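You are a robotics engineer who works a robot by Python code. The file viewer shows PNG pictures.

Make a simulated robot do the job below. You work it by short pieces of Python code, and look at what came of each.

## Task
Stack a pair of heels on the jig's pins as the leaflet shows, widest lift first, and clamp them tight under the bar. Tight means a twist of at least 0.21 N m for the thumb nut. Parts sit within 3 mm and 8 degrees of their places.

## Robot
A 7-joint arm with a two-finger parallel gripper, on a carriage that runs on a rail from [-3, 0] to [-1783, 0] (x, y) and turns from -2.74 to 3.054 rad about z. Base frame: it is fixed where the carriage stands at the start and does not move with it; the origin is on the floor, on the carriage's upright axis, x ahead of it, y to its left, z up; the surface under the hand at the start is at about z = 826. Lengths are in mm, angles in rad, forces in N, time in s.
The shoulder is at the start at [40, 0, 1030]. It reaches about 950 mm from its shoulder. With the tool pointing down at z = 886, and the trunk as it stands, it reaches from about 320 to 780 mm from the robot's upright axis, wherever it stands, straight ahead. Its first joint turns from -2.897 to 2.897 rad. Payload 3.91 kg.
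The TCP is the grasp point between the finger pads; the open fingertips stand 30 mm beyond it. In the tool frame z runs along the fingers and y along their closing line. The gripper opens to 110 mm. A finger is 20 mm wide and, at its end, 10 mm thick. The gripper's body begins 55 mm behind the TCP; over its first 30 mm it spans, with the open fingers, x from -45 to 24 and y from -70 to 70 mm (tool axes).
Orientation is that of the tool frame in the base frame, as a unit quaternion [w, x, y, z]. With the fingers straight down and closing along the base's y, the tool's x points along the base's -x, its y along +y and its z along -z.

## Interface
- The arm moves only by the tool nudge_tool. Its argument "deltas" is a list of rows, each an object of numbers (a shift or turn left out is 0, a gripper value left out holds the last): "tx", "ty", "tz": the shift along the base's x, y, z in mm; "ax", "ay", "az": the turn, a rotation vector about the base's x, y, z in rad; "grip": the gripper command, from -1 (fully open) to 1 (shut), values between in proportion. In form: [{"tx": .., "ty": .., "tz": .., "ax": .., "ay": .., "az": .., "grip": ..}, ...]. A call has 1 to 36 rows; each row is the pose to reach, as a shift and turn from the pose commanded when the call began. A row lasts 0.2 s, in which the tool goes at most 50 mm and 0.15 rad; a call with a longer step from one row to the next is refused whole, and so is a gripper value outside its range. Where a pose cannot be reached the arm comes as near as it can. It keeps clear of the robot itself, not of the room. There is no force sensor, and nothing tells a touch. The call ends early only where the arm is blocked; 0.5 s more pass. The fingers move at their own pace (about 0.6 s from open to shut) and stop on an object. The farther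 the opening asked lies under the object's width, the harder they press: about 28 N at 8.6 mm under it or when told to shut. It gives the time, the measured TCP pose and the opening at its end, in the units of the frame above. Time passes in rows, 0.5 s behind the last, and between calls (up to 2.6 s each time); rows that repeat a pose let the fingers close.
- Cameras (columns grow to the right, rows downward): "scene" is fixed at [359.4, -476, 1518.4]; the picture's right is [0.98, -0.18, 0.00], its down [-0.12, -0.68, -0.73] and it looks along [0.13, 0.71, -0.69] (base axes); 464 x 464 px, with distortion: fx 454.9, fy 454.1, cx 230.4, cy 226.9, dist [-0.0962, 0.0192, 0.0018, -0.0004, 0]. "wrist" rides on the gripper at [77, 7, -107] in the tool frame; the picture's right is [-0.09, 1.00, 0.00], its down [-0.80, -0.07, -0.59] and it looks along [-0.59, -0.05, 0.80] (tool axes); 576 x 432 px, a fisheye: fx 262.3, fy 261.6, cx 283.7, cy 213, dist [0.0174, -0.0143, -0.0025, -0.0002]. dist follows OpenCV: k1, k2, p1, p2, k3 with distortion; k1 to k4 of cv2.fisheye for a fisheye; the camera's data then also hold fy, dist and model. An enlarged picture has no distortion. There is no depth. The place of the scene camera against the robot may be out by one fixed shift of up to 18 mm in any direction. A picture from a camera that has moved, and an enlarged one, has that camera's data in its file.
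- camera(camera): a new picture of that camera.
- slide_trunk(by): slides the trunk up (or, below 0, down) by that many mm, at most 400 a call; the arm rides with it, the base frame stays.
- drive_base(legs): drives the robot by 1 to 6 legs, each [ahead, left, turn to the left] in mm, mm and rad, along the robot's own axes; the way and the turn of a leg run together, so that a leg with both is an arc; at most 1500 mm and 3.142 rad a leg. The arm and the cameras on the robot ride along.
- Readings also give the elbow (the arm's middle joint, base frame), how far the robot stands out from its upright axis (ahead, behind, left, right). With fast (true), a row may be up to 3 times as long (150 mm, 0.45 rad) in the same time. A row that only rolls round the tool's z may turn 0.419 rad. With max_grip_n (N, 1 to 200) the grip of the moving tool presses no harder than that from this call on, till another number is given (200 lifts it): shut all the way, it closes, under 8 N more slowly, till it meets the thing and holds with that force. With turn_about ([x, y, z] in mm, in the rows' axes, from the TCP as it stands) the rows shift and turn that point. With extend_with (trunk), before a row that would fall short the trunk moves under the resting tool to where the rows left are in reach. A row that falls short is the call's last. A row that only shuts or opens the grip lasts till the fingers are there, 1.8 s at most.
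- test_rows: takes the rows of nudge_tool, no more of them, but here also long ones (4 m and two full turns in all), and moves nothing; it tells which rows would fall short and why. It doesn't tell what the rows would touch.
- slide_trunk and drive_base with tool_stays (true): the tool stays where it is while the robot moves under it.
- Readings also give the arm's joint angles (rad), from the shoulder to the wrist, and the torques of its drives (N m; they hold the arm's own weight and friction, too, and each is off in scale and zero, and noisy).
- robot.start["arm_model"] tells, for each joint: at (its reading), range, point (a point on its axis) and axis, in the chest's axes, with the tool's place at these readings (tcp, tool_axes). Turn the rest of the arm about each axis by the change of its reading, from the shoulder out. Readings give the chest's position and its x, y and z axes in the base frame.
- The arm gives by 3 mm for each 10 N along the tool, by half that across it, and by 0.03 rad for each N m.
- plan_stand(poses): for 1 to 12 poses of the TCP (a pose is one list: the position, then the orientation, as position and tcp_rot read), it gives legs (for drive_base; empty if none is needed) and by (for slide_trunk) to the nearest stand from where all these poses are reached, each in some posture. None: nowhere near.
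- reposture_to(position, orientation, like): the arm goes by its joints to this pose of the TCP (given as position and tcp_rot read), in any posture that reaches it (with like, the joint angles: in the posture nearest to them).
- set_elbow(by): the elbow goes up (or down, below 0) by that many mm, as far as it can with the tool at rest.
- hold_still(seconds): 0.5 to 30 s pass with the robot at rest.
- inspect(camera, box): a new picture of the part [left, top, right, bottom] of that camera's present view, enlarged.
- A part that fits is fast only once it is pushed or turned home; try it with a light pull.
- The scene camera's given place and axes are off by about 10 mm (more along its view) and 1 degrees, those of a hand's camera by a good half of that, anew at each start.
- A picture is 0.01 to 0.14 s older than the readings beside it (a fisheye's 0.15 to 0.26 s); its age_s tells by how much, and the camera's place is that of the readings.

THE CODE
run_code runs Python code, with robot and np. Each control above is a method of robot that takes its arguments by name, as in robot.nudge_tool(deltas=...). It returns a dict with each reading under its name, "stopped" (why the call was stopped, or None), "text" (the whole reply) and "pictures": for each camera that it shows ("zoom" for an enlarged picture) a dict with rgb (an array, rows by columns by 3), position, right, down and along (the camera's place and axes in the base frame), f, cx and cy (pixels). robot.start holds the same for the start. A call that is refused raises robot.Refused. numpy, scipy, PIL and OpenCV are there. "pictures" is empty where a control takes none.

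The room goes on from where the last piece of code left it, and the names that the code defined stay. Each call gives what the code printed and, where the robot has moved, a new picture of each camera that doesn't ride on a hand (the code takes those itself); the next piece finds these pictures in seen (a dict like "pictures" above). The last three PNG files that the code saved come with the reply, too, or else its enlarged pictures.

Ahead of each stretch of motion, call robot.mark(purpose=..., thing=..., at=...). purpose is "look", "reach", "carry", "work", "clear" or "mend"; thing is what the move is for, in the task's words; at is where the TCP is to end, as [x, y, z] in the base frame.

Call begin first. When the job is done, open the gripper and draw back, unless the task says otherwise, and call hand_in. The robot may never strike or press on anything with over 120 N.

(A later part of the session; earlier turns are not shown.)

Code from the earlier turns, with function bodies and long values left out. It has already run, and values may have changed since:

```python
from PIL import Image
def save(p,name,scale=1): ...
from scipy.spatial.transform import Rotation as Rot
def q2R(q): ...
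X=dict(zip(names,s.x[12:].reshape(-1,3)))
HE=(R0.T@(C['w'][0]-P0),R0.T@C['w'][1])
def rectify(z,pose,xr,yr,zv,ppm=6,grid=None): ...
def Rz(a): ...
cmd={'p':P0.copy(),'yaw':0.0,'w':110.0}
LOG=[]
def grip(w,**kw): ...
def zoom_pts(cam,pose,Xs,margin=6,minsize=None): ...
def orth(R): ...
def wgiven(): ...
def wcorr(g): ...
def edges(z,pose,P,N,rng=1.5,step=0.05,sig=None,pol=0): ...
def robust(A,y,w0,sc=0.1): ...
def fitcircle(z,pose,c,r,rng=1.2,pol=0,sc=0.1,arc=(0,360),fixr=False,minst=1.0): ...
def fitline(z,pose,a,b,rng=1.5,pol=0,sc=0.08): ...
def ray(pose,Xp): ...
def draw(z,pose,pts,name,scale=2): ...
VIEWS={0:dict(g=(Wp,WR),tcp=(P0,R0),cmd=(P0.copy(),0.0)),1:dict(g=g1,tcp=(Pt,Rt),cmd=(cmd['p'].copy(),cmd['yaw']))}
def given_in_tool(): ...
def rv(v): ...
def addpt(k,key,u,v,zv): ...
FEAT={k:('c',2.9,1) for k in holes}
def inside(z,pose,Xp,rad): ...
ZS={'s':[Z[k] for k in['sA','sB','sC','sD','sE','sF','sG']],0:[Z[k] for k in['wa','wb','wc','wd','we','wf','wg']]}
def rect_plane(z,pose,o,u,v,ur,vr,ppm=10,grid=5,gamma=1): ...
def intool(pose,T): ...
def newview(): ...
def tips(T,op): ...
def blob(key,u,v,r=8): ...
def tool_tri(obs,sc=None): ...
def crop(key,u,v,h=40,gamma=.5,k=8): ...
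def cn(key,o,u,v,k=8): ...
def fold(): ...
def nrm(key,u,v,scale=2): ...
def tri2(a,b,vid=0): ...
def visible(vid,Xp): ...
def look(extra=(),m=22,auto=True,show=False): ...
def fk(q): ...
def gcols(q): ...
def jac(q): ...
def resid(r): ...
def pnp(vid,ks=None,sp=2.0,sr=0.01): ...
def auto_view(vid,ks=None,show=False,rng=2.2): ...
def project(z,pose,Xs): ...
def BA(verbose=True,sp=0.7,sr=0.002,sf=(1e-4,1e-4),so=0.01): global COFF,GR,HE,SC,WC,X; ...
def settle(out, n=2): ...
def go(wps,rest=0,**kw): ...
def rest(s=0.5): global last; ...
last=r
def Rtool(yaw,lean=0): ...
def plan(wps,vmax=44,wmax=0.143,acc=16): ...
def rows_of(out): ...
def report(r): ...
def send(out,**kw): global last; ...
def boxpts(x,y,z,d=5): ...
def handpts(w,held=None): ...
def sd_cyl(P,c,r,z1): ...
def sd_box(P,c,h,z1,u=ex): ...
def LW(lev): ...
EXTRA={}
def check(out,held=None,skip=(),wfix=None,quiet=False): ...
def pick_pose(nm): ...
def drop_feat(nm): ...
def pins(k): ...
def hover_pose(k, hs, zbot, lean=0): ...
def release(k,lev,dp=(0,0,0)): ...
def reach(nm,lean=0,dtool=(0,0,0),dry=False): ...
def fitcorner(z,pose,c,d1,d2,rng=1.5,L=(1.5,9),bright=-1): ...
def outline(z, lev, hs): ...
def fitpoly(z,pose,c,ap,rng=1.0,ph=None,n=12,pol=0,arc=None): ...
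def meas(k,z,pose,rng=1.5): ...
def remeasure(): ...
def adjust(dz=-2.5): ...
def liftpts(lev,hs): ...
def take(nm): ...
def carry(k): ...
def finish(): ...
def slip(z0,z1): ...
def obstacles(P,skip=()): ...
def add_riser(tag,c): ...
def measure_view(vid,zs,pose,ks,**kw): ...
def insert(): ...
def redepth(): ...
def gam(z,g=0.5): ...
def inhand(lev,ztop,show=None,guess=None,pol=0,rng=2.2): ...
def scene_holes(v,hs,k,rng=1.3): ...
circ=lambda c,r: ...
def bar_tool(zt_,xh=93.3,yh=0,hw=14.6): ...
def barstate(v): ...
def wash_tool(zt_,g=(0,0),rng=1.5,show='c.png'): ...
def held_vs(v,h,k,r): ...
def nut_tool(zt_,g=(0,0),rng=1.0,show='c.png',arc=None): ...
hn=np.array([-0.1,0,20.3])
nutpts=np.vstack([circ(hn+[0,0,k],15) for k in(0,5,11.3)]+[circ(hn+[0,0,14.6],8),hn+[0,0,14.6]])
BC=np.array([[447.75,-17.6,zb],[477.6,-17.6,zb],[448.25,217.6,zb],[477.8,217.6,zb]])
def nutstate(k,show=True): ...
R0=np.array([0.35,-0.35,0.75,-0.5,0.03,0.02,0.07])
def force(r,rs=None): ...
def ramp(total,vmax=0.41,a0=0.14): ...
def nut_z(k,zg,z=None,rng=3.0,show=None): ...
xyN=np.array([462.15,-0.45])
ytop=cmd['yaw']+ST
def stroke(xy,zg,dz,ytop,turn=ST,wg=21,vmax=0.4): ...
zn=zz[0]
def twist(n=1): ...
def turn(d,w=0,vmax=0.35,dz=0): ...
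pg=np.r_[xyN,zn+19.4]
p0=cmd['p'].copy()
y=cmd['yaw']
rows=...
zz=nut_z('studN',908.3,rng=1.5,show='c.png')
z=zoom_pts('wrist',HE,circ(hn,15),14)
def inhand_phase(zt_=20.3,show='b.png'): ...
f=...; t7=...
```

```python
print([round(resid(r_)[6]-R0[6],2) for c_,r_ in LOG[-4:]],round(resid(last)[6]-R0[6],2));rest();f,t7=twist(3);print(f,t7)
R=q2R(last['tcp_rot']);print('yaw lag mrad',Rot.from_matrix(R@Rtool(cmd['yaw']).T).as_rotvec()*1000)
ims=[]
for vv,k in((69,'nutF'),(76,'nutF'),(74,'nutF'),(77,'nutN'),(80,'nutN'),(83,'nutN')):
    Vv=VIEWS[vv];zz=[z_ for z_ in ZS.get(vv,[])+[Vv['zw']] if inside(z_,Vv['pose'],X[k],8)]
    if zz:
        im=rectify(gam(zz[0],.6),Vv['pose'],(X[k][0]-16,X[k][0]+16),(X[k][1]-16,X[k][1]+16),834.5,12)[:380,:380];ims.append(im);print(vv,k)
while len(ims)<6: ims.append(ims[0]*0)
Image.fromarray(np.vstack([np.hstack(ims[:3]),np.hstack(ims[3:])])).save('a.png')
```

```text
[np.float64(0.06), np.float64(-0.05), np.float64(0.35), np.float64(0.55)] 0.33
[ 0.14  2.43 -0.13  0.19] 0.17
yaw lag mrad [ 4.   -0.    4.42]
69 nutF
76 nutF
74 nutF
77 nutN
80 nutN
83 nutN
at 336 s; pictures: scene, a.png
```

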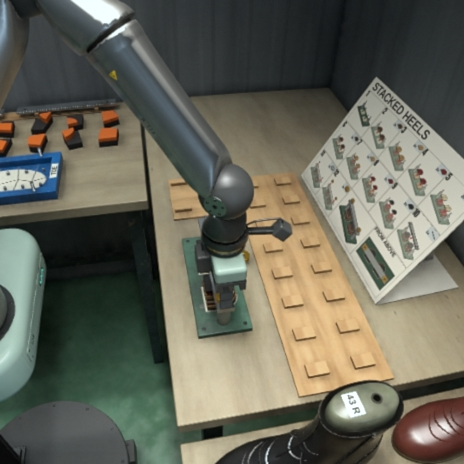

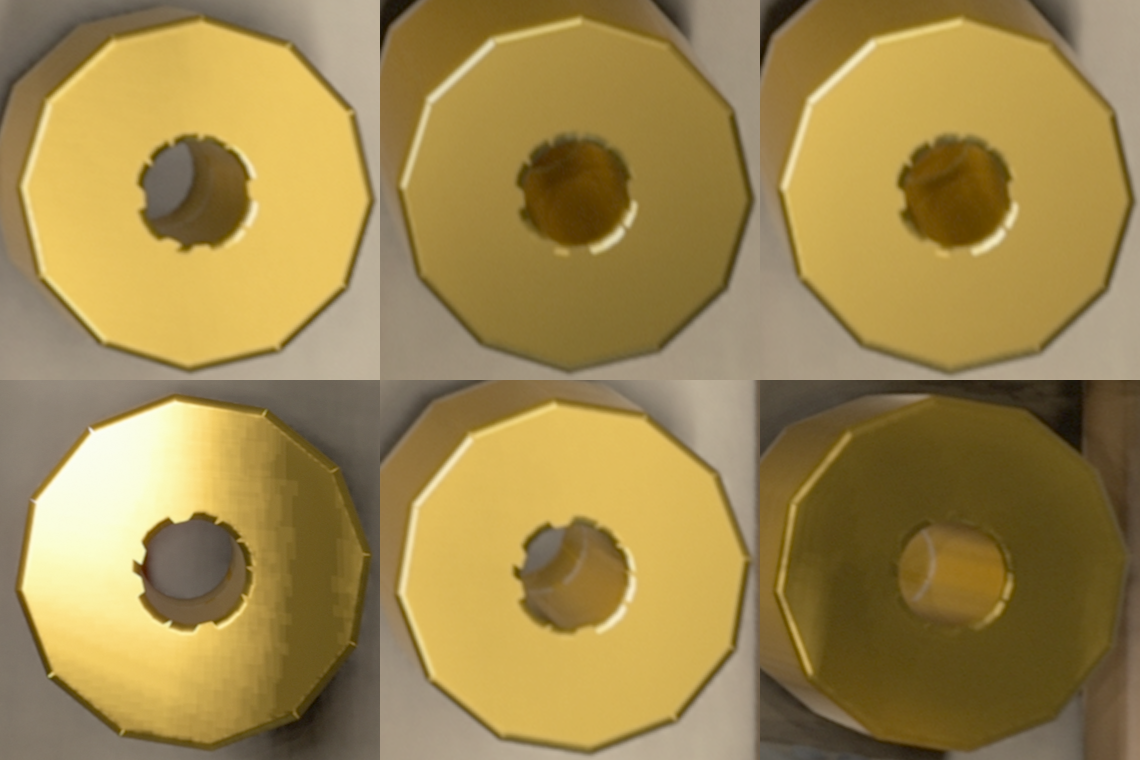

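```python
robot.mark(purpose='clear',thing='thumb nut on the near stud',at=list(cmd['p']));grip(37)
FEAT.pop('studN',None)
EXTRA['nutNon']=lambda P:sd_cyl(P,X['studN'],15,908.2);EXTRA.pop('nutF',None)
X['nutF'][:2]=[529.75,150.8];yn=np.radians(-9);pg=np.r_[X['nutF'][:2],854.6]-[0,0.1,1.0];p0=cmd['p'].copy();y_=cmd['yaw']
out=plan([dict(p=[p0[0],p0[1],953],r=8,yaw=y_+.35),dict(p=[520,90,945],r=40,yaw=y_+1.7),dict(p=pg+[0,0,32],r=22,yaw=yn-.06),dict(p=pg+[0,0,16],yaw=yn,r=4,w=36),dict(p=pg,v=10)])
c=check(out);print(np.round(out,2));t=robot.test_rows(deltas=rows_of(out[:36]))['text'];print(t)
if c>2 and 'every row' in t:
    robot.mark(purpose='reach',thing='thumb nut for the far stud',at=list(pg));send(out);rest();v=look();T=VIEWS[v]['T']
    print((X['nutF']-T[0])@T[1]);c,ap,ph_,ci=nut_tool(T[0][2]-834.5,((X['nutF']-T[0])@T[1])[:2])
```

```text
t 336.2 cmd [462.15  -0.45 927.8 ] -3.144 | err [ 0.45 -0.75  1.5 ] mrad [ 4.  -2.  -3.6] open 37.2 stop None res [ 0.   -0.35  0.41 -0.19  0.03 -0.02  0.1 ] q7 2.541
rows 25 clear [('nutNon', (3.0, 0)), ('bar', (7.3, 0)), ('studN', (14.0, 0)), ('stackF', (17.1, 19))]
[[462.15  -0.45 930.56  -3.11  37.     0.  ]
 [462.15  -0.45 937.    -3.02  37.     0.  ]
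 [462.15  -0.45 946.7   -2.88  37.     0.  ]
 [464.47   3.17 952.68  -2.74  37.     0.  ]
 [470.54  12.66 951.84  -2.6   37.     0.  ]
 [476.61  22.15 951.    -2.46  37.     0.  ]
 [482.68  31.64 950.16  -2.31  37.     0.  ]
 [488.75  41.13 949.32  -2.17  37.     0.  ]
 [494.82  50.62 948.48  -2.03  37.     0.  ]
 [500.89  60.11 947.64  -1.89  37.     0.  ]
 [506.96  69.61 946.8   -1.75  37.     0.  ]
 [513.03  79.1  945.96  -1.61  37.     0.  ]
 [518.3   88.19 944.16  -1.47  37.     0.  ]
 [520.95  95.96 939.16  -1.32  37.     0.  ]
 [522.08 102.97 932.31  -1.18  37.     0.  ]
 [523.21 109.98 925.45  -1.04  37.     0.  ]
 [524.33 116.99 918.59  -0.9   37.     0.  ]
 [525.46 123.99 911.73  -0.76  37.     0.  ]
 [526.59 131.   904.88  -0.62  37.     0.  ]
 [527.71 138.01 898.02  -0.47  37.     0.  ]
 [528.79 144.73 891.44  -0.34  37.     0.  ]
 [529.57 149.58 885.17  -0.23  36.9    0.  ]
 [529.75 150.7  871.92  -0.17  36.15   0.  ]
 [529.75 150.7  860.64  -0.16  36.     0.  ]
 [529.75 150.7  853.6   -0.16  36.     0.  ]]
every row is in reach
t 341.6 cmd [529.75 150.7  853.6 ] -0.157 | err [-1.45 -1.7   1.5 ] mrad [2.3 3.8 0.9] open 36.6 stop None res [ 0.32 -0.78  1.1  -0.71  0.06 -0.05  0.14] q7 0.405
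view 93 n 4 rms 0.6 T [528.1  149.98 854.96] T-cmd [-1.65 -0.72  1.36] mrad [ 1.48  2.61 -2.91] sd [0.77 0.52 0.83] T-cam [ 0.26  1.44 -0.82]
[-1.56  1.05 20.46]
nut in tool [-1.41  1.24 20.46] ap 14.54 0.72 phase 8.0 bore [-1.53  1.23 20.46] 4.38 0.83
at 342 s; pictures: scene, b.png, a.png, c.png
```

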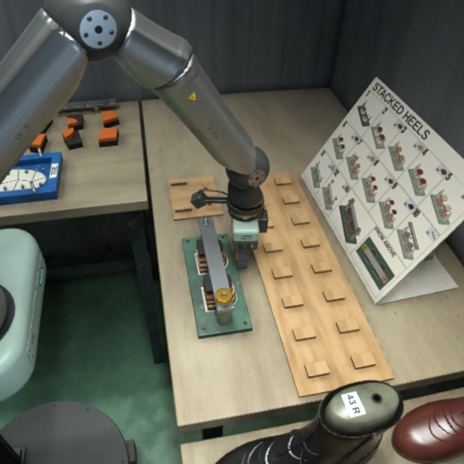

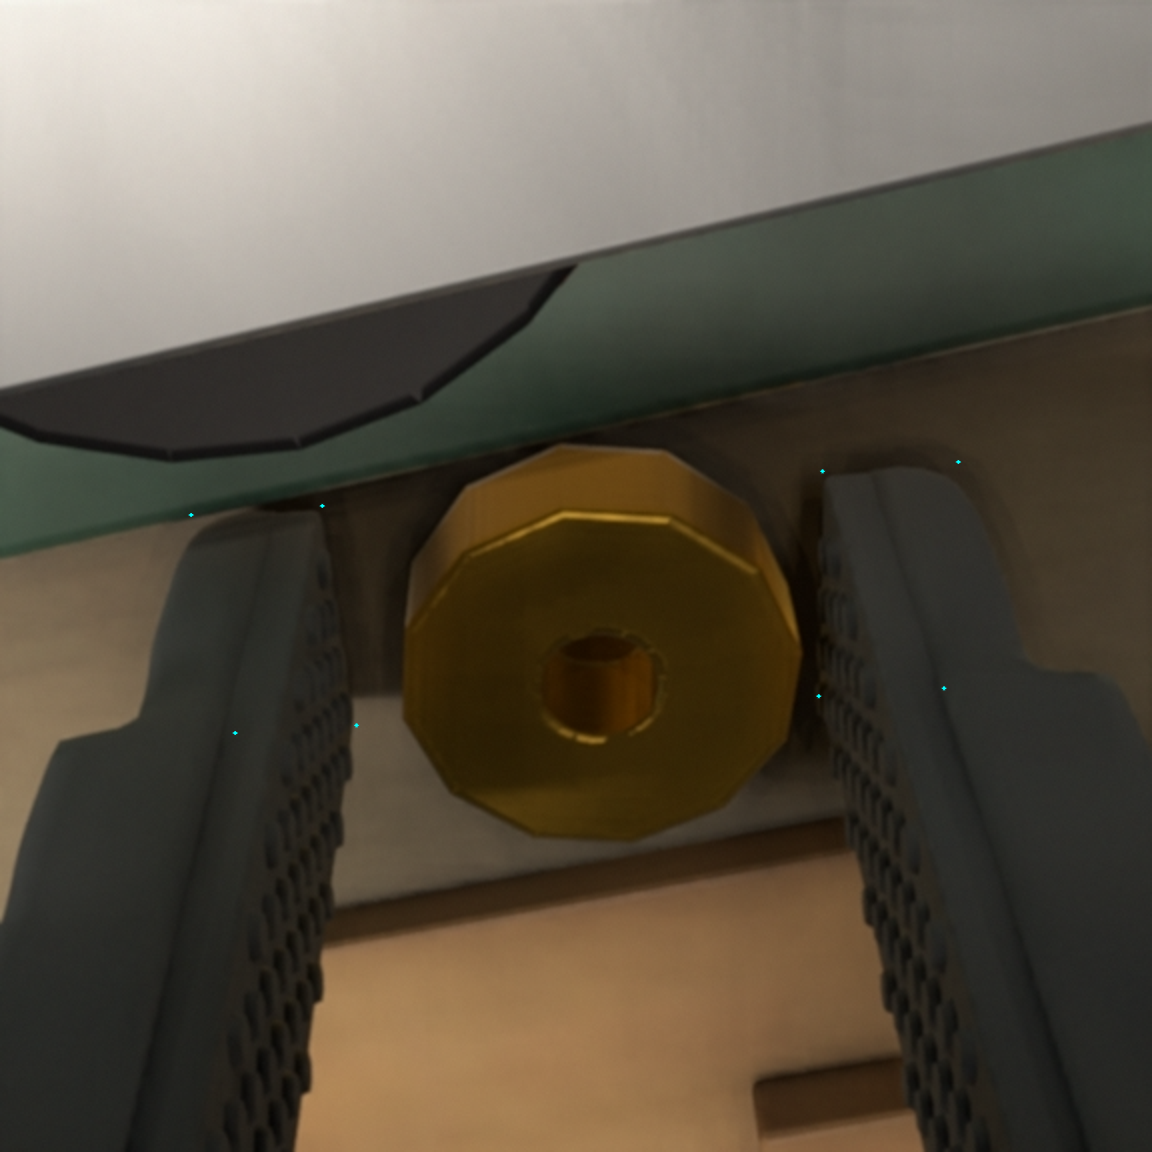

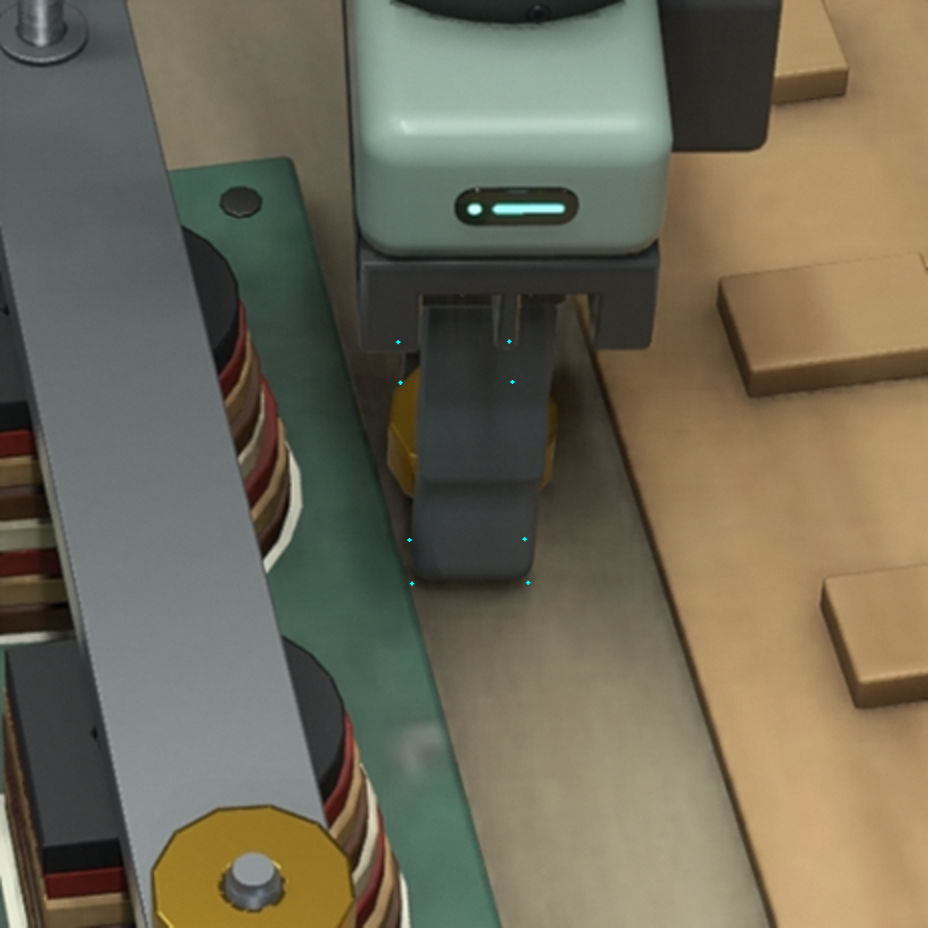

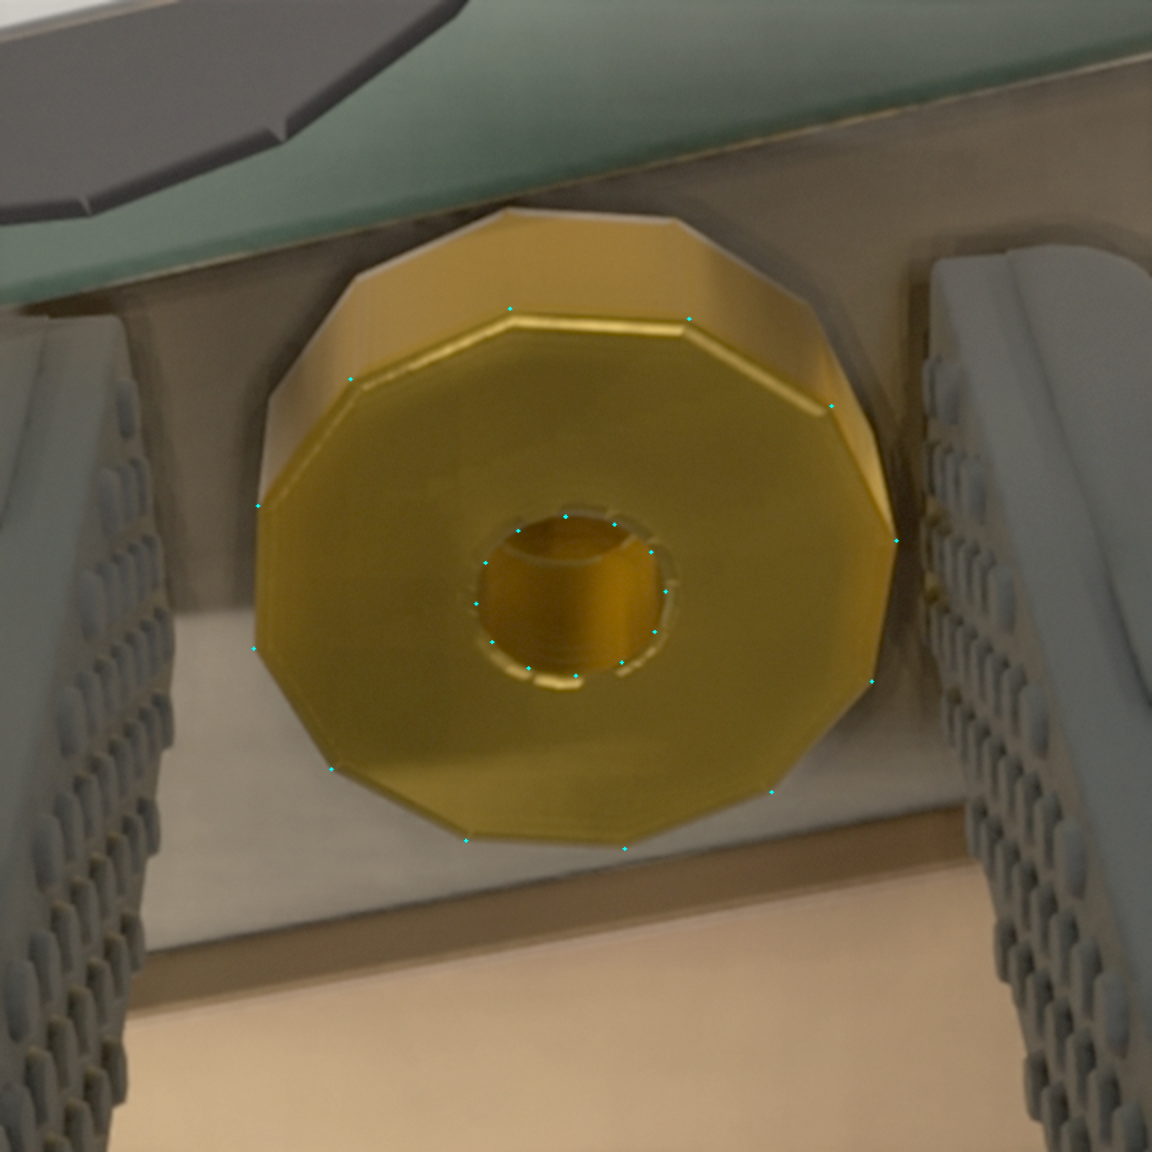

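```python
FEAT.pop('nutF',None)
p=cmd['p']+[1.55,0.9,0];send([np.r_[p,cmd['yaw'],35],np.r_[p,cmd['yaw'],32],np.r_[p,cmd['yaw'],17]]);rest();v=look();T=VIEWS[v]['T']
print((X['nutF']-T[0])@T[1]);c,ap,ph_,ci=nut_tool(20.4,(0,0));print(inhand_phase(20.4))
```

```text
t 343.2 cmd [531.3 151.6 853.6] -0.157 | err [-0.2 -1.   0.5] mrad [ 0.3  4.  -1.1] open 26.9 stop None res [-0.15 -0.79  0.85 -0.23 -0.04  0.    0.12] q7 0.405
view 94 n 3 rms 0.59 T [530.72 150.72 855.2 ] T-cmd [-0.58 -0.88  1.6 ] mrad [-1.59 -4.71 -0.94] sd [0.32 0.47 1.23] T-cam [-1.23  0.07  0.02]
[ 1.08 -0.05 20.7 ]
nut in tool [-0.12 -0.29 20.4 ] ap 14.12 0.55 phase 8.0 bore [ 0.09 -0.08 20.4 ] 4.36 0.79
(np.float64(8.0), array([-0.17, -0.2 ]), np.float64(0.71))
at 344 s; pictures: scene, a.png, c.png, b.png
```

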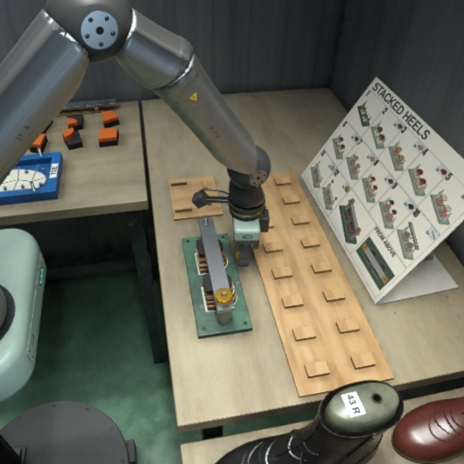

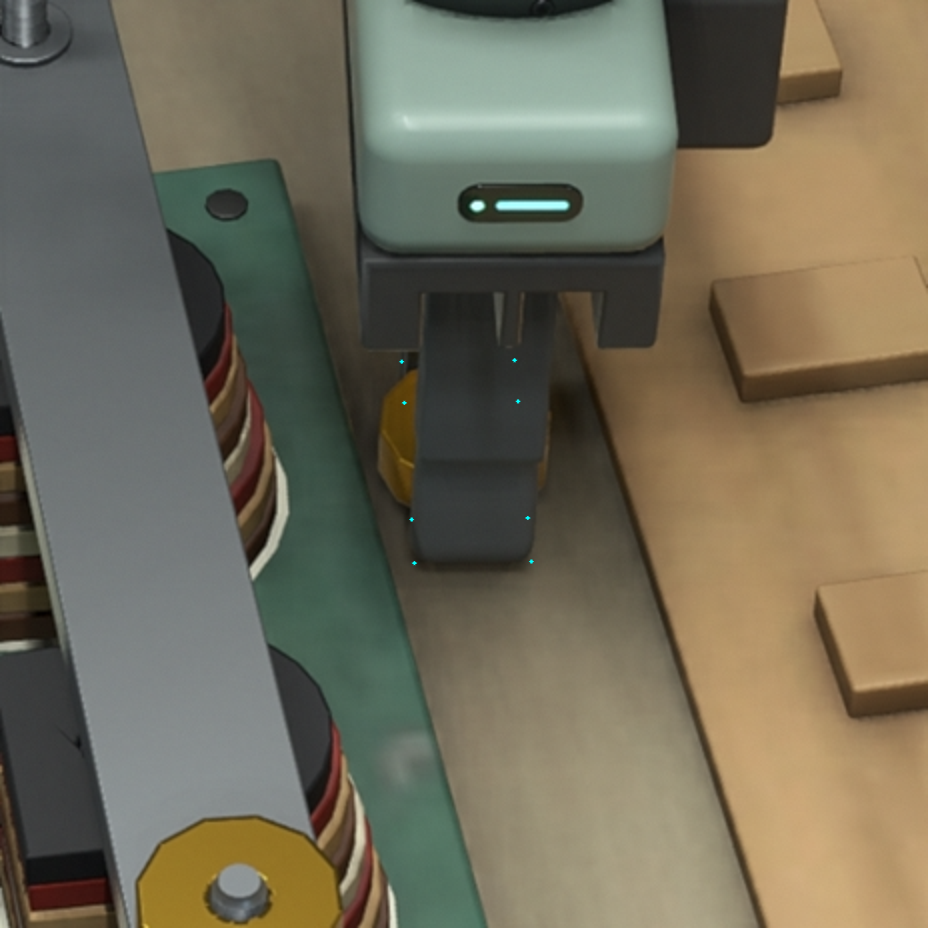

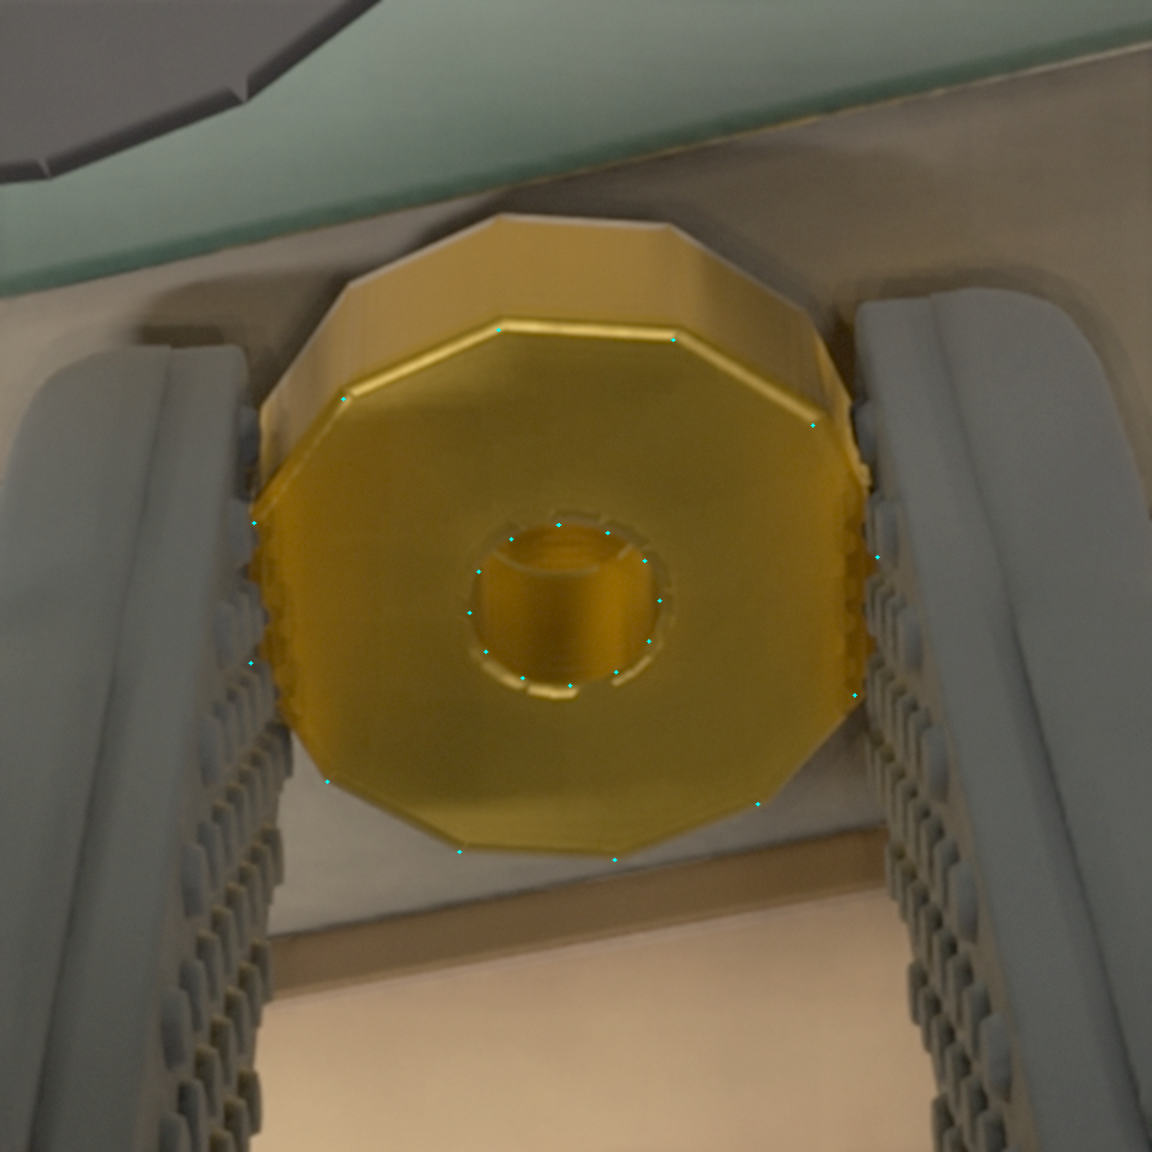

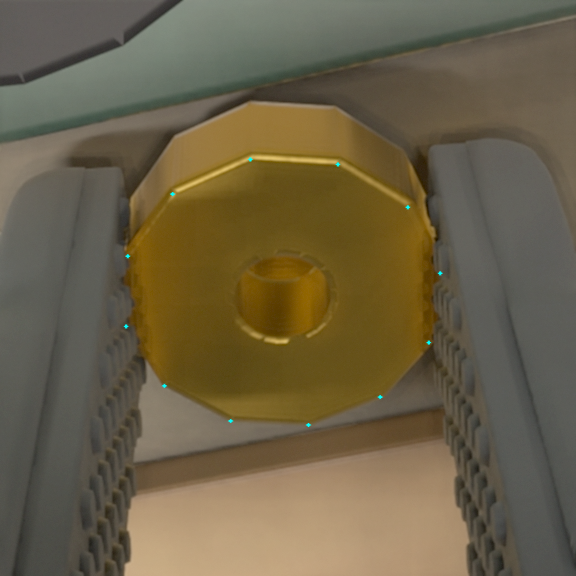

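```python
hn=np.array([0.0,-0.05,20.3]);ytopF=3.08;ph=X['studF']-Rtool(ytopF)@hn;ph[2]=948.3;p0=cmd['p'].copy()
out=plan([dict(p=[p0[0],p0[1],918],r=30,yaw=cmd['yaw']+.85),dict(p=[503,172,962],r=30,yaw=1.75),dict(p=ph+[0,0,12],r=14,yaw=ytopF-.15),dict(p=ph,yaw=ytopF,v=30)])
c=check(out,nutpts,wfix=28);assert c>2
t=robot.test_rows(deltas=rows_of(np.vstack([out[::3],out[-1:]]+[np.r_[ph-[0,0,16],ytopF-k*.4,17,0] for k in range(0,15)])))['text'];print(t);assert 'every row' in t
robot.mark(purpose='carry',thing='thumb nut, onto the far stud',at=[ph[0],ph[1],932]);send(out);rest()
v=look([BC,X['studF'],circ(np.r_[X['studF'][:2],892.9],7.9)],show=True);T=VIEWS[v]['T'];print('nut-stud',T[0]+T[1]@hn-X['studF'],T[0]+T[1]@(hn+[0,0,14.6])-X['studF'])
c,ap,ph_,ci=nut_tool(20.3,hn[:2])
```

```text
rows 26 clear [('studF', (2.9, 25)), ('stackF', (20.6, 1)), ('bar', (21.4, 9)), ('postF', (32.1, 25))]
every row is in reach
t 349.2 cmd [461.89 199.77 948.3 ] 3.08 | err [0.01 0.03 2.3 ] mrad [-1.9  2.1  3.6] open 26.9 stop None res [ 0.76 -0.4   0.9  -0.09 -0.01  0.1   0.09] q7 -2.135
95 sc1(X) -0.63,-2.60 r1.79 q0.1 | sc2 0.03,0.02 r4.02 q1.0 | sc3(X) -0.57,0.31 r2.71 q0.4 | sc4 -0.03,0.04 r3.72 q0.9 | padN_n(X) 1.58,-0.86 r0.00 q0.0 | padN_f(X) 0.33,0.01 r0.00 q0.0 | padF_n(X) -0.84,-1.45 r0.00 q0.0 | padF_f(X) -1.21,-1.42 r0.00 q0.0 | studF(X) -0.96,0.59 r3.75 q0.3 | rib1mp 0.13,-0.49 r0.00 q1.0
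view 95 n 3 rms 0.47 T [461.59 199.47 948.45] T-cmd [-0.3  -0.3   0.15] mrad [-3.54  2.9   1.95] sd [0.96 0.5  0.81] T-cam [-0.55 -0.15  0.27]
nut-stud [-0.36 -0.37 17.06] [-0.41 -0.42  2.46]
nut in tool [ 0.04 -0.07 20.3 ] ap 14.34 0.62 phase 8.0 bore [ 0.4  -0.05 20.3 ] 4.93 0.75
at 350 s; pictures: scene, b.png, a.png, c.png
```

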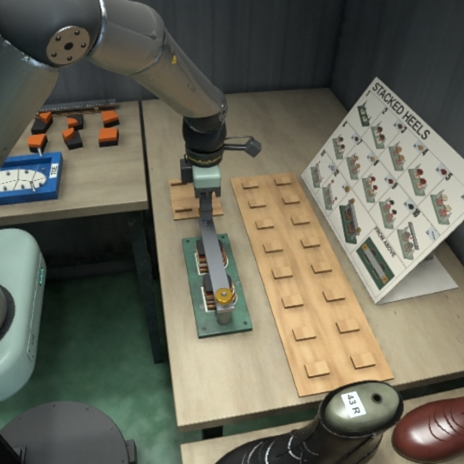

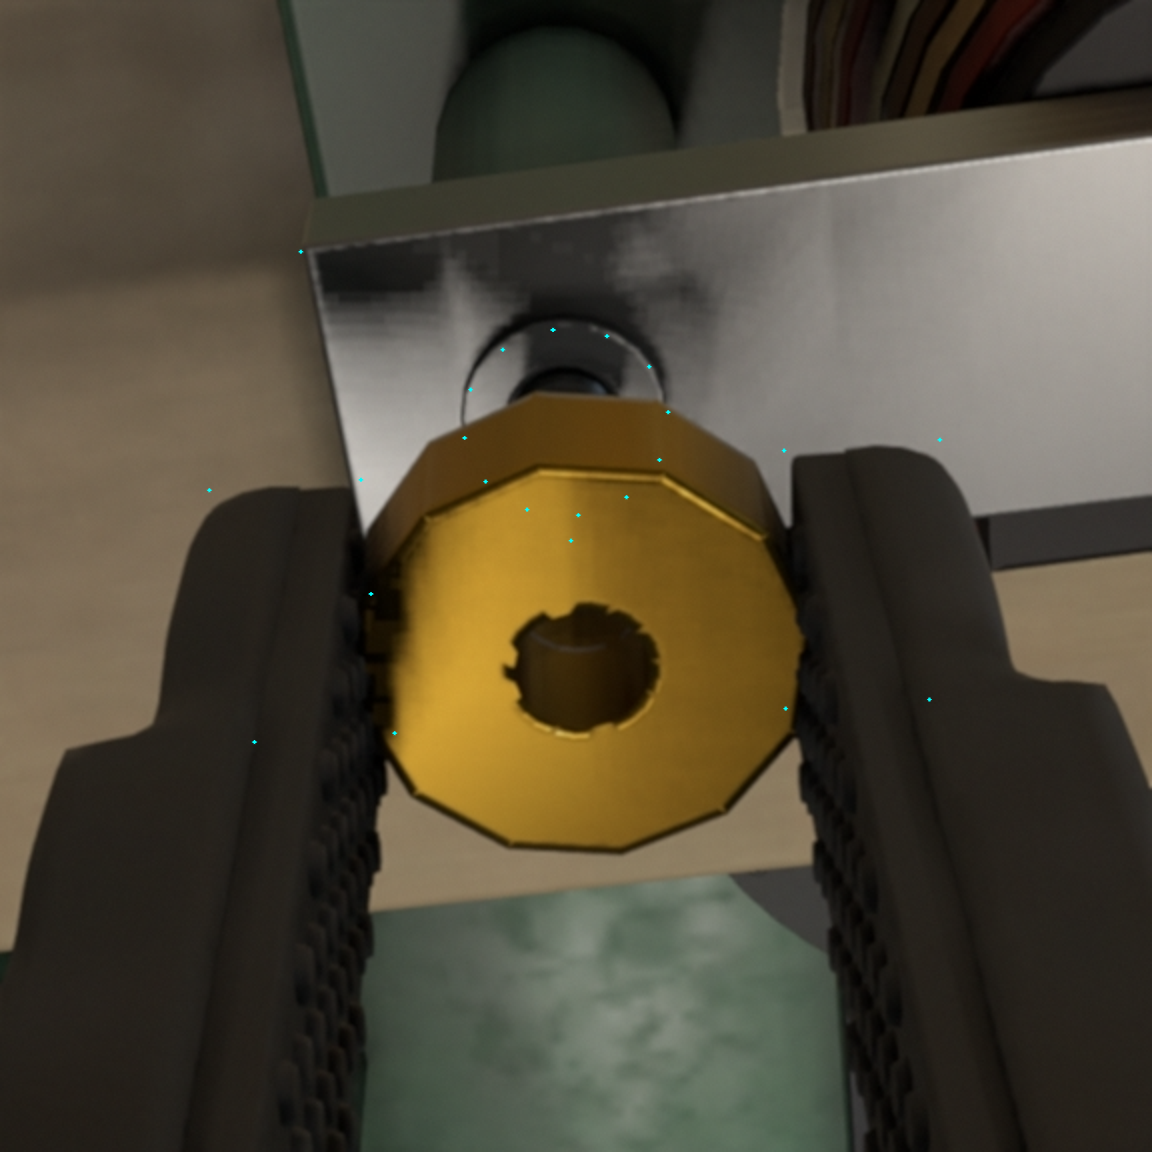

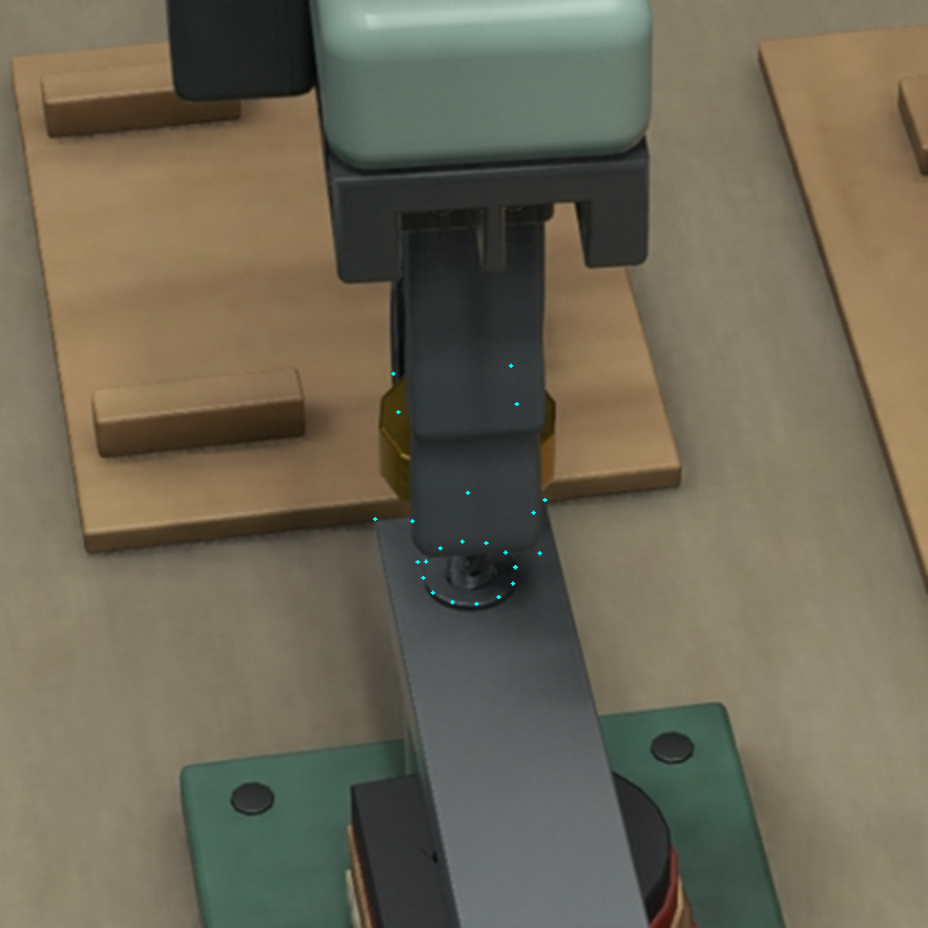

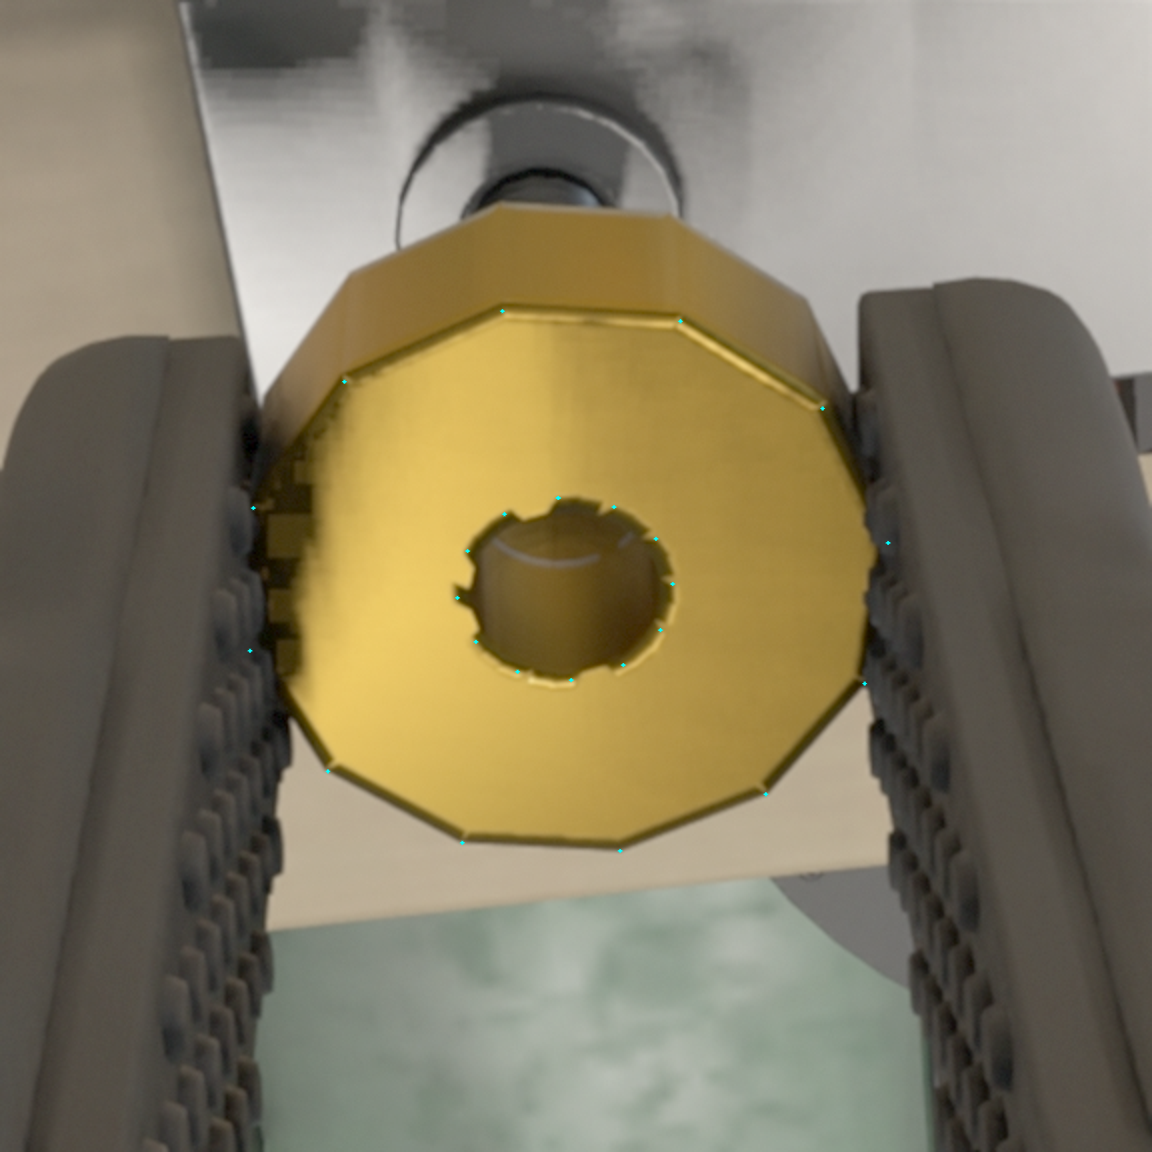

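```python
p=cmd['p']+[0.15,0.35,0]
r=go([dict(p=p-[0,0,1],v=2,r=.4),dict(p=[p[0],p[1],941],v=2.5),dict(p=[p[0],p[1],934],v=4),dict(p=[p[0],p[1],931.1],v=1.8)]);f1=force(r);rest();print((f1+force(last))/2)
v=nutstate('studF');print(nut_z('studF',913,show='c.png'))
```

```text
t 351.2 cmd [462.04 200.12 931.1 ] 3.08 | err [-0.54 -0.02  1.4 ] mrad [-3.9  2.1  3.6] open 26.9 stop None res [-1.36  1.78  0.99  0.08  0.12 -0.95  0.12] q7 -2.108
[-1.31 -3.62  5.68 -0.  ]
view 96 n 3 rms 0.19 T [461.28 199.88 932.37] T-cmd [-0.76 -0.24  1.27] mrad [-4.57 -1.55  1.37] sd [0.51 0.16 0.63] T-cam [-1.34  0.73 -0.55]
nut top-stud [-0.58  0.01  0.98] collar [ -0.55  -0.05 -13.62]
(np.float64(912.9), np.float64(19.5), np.float32(2.0))
at 352 s; pictures: scene, b.png, a.png, c.png
```

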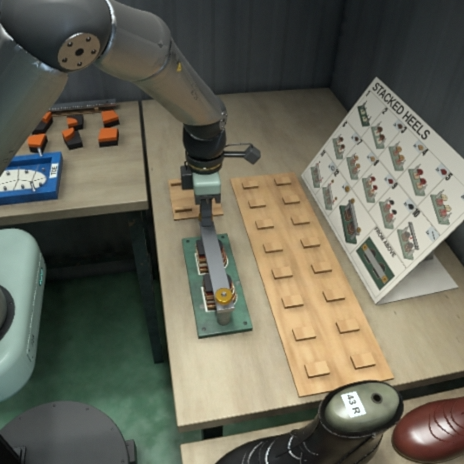

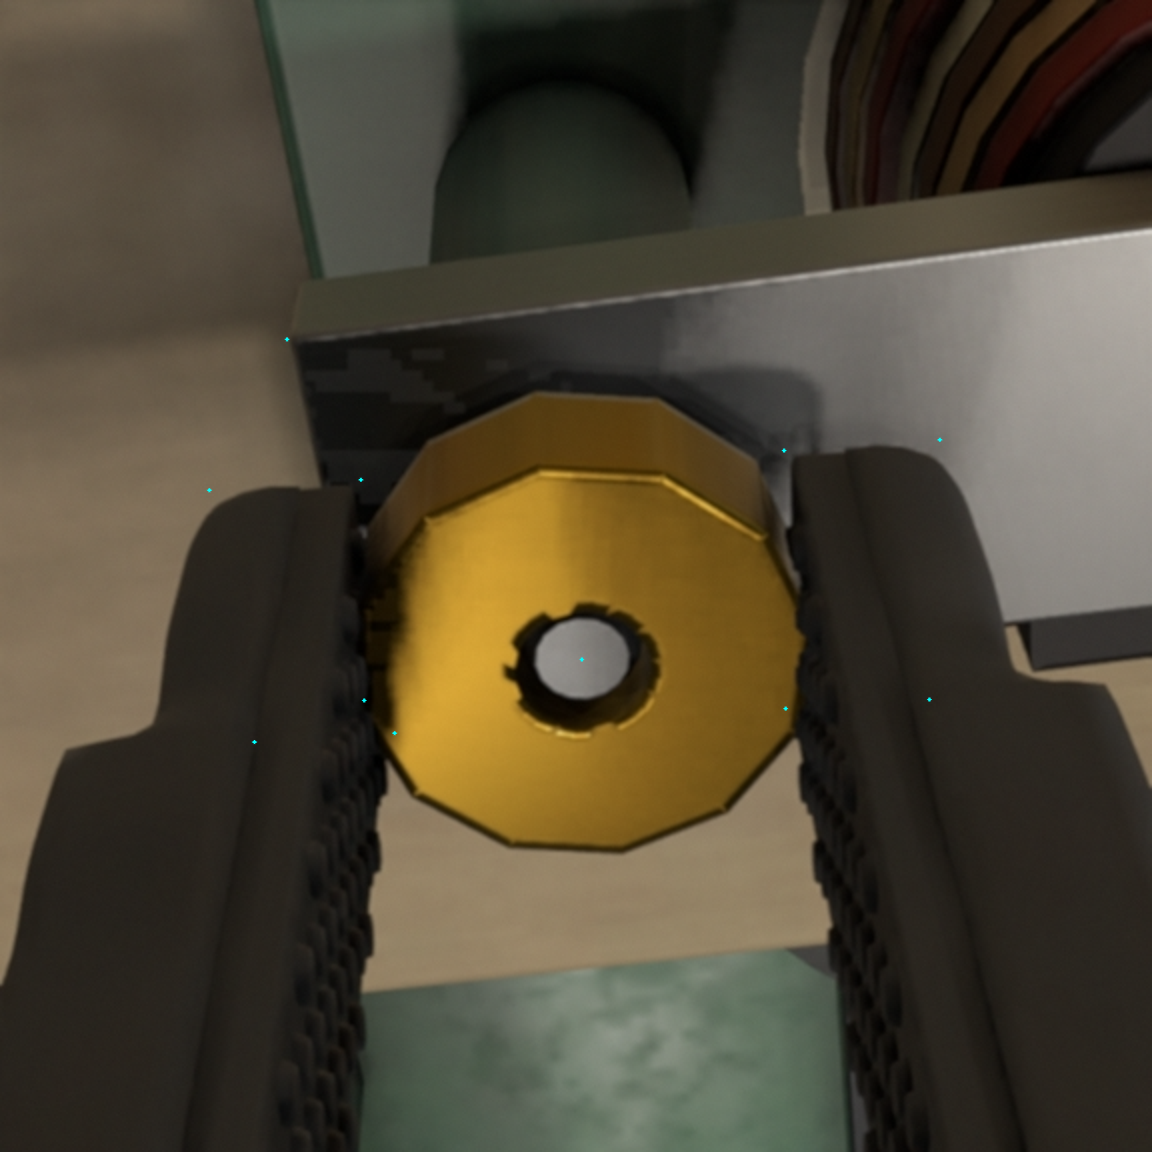

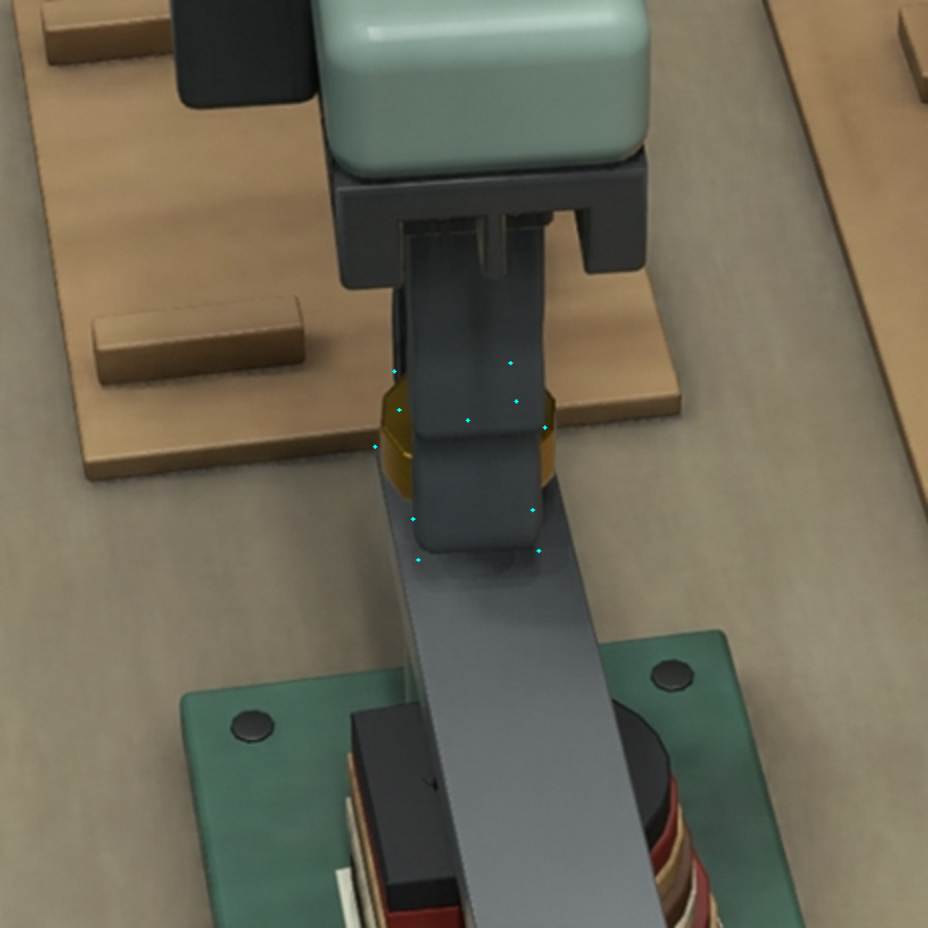

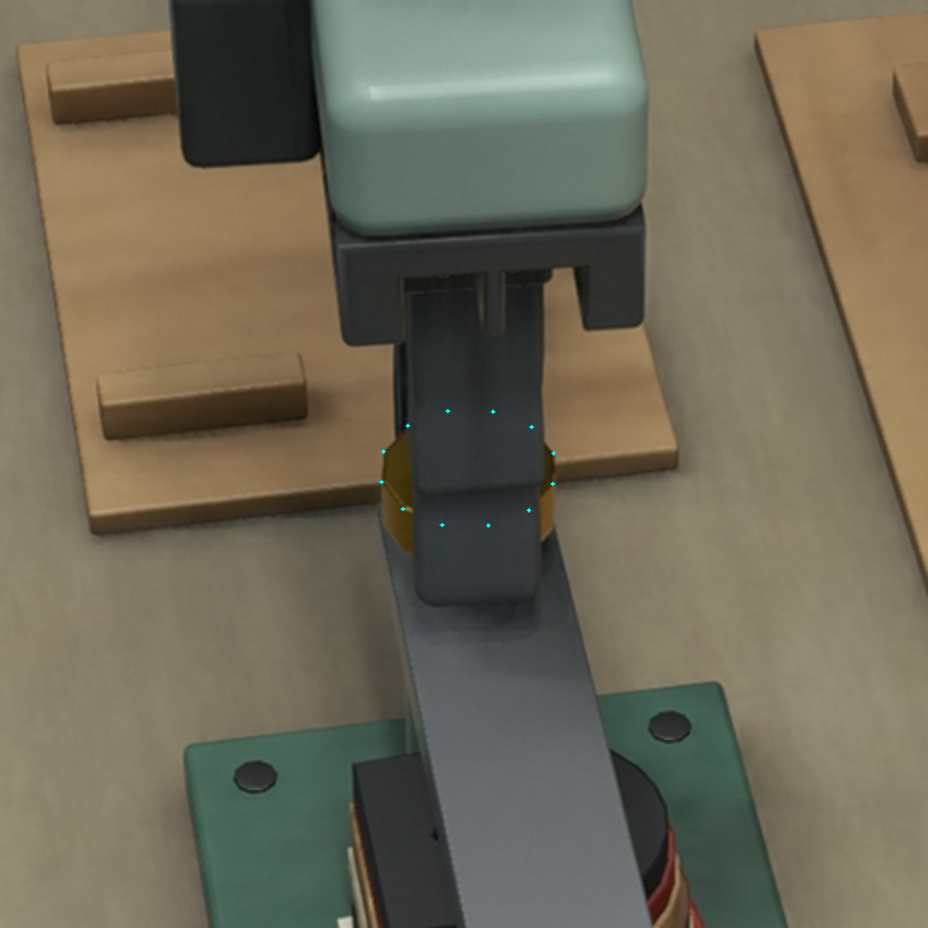

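```python
STF=np.radians(315);xyF=np.array([461.9,199.7]);zn=912.9
robot.mark(purpose='work',thing='thumb nut, screwed down the far stud',at=[*xyF,928])
for i in range(4):
    if i==0: r=send([np.r_[xyF,930.9,ytopF+d,17] for d in ramp(-STF,.38)])
    else: r=stroke(xyF,zn+19.4,1.0,ytopF,turn=STF,wg=19)
    f=force(r);zz=nut_z('studF',zn-1,rng=1.5,show='c.png');print('F,Mz',f,'nut',zz,'advance',round(zn-zz[0],2),inhand_phase())
    bad=zn-zz[0]<0.7 or abs(f[3])>0.2 or np.abs(f[:3]).max()>9;zn=zz[0]
    if bad: break
```

```text
t 355.5 cmd [461.9 199.7 930.9] -2.418 | err [ 0.4  0.2 -0.6] mrad [-2.6  1.2 -4.4] open 26.9 stop None res [-1.27  0.69  2.34 -1.24  0.49 -0.08  0.1 ] q7 2.438
F,Mz [-0.51 -3.35  2.93  0.  ] nut (np.float64(911.7), np.float64(3.0), np.float32(2.61)) advance 1.2 (np.float64(8.0), array([ 0.3 , -0.05]), np.float64(0.88))
t 363.5 cmd [461.9 199.7 930.1] -2.418 | err [-0.4 -0.7  0.6] mrad [-1.2 -2.6 -1.8] open 27.0 stop None res [-1.29 -0.76  1.73 -1.94  0.41 -0.05  0.13] q7 2.435
F,Mz [-0.37 -2.88 -0.81  0.02] nut (np.float64(910.7), np.float64(21.0), np.float32(2.73)) advance 1.0 (np.float64(23.0), array([ 0.22, -0.05]), np.float64(0.84))
t 371.5 cmd [461.9 199.7 929.1] -2.418 | err [0.3 0.3 1.4] mrad [-1.2 -2.6 -1.8] open 27.0 stop None res [-0.26  0.06  0.44 -0.59  0.11  0.06  0.12] q7 2.435
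F,Mz [ 0.09 -0.27  0.28  0.05] nut (np.float64(909.7), np.float64(6.0), np.float32(2.79)) advance 1.0 (np.float64(8.0), array([-0.14, -0.05]), np.float64(0.9))
t 379.8 cmd [461.9 199.7 928.1] -2.418 | err [-1.6 -0.7 -0.6] mrad [ 1.4 -3.7 -2.5] open 26.9 stop None res [ 0.5  -0.09  0.44  0.93 -0.23  0.58  0.14] q7 2.431
F,Mz [ 2.47  1.95 -0.67  0.06] nut (np.float64(908.5), np.float64(19.5), np.float32(2.65)) advance 1.2 (np.float64(23.0), array([ 0.07, -0.05]), np.float64(0.91))
at 380 s; pictures: scene, c.png, b.png
```

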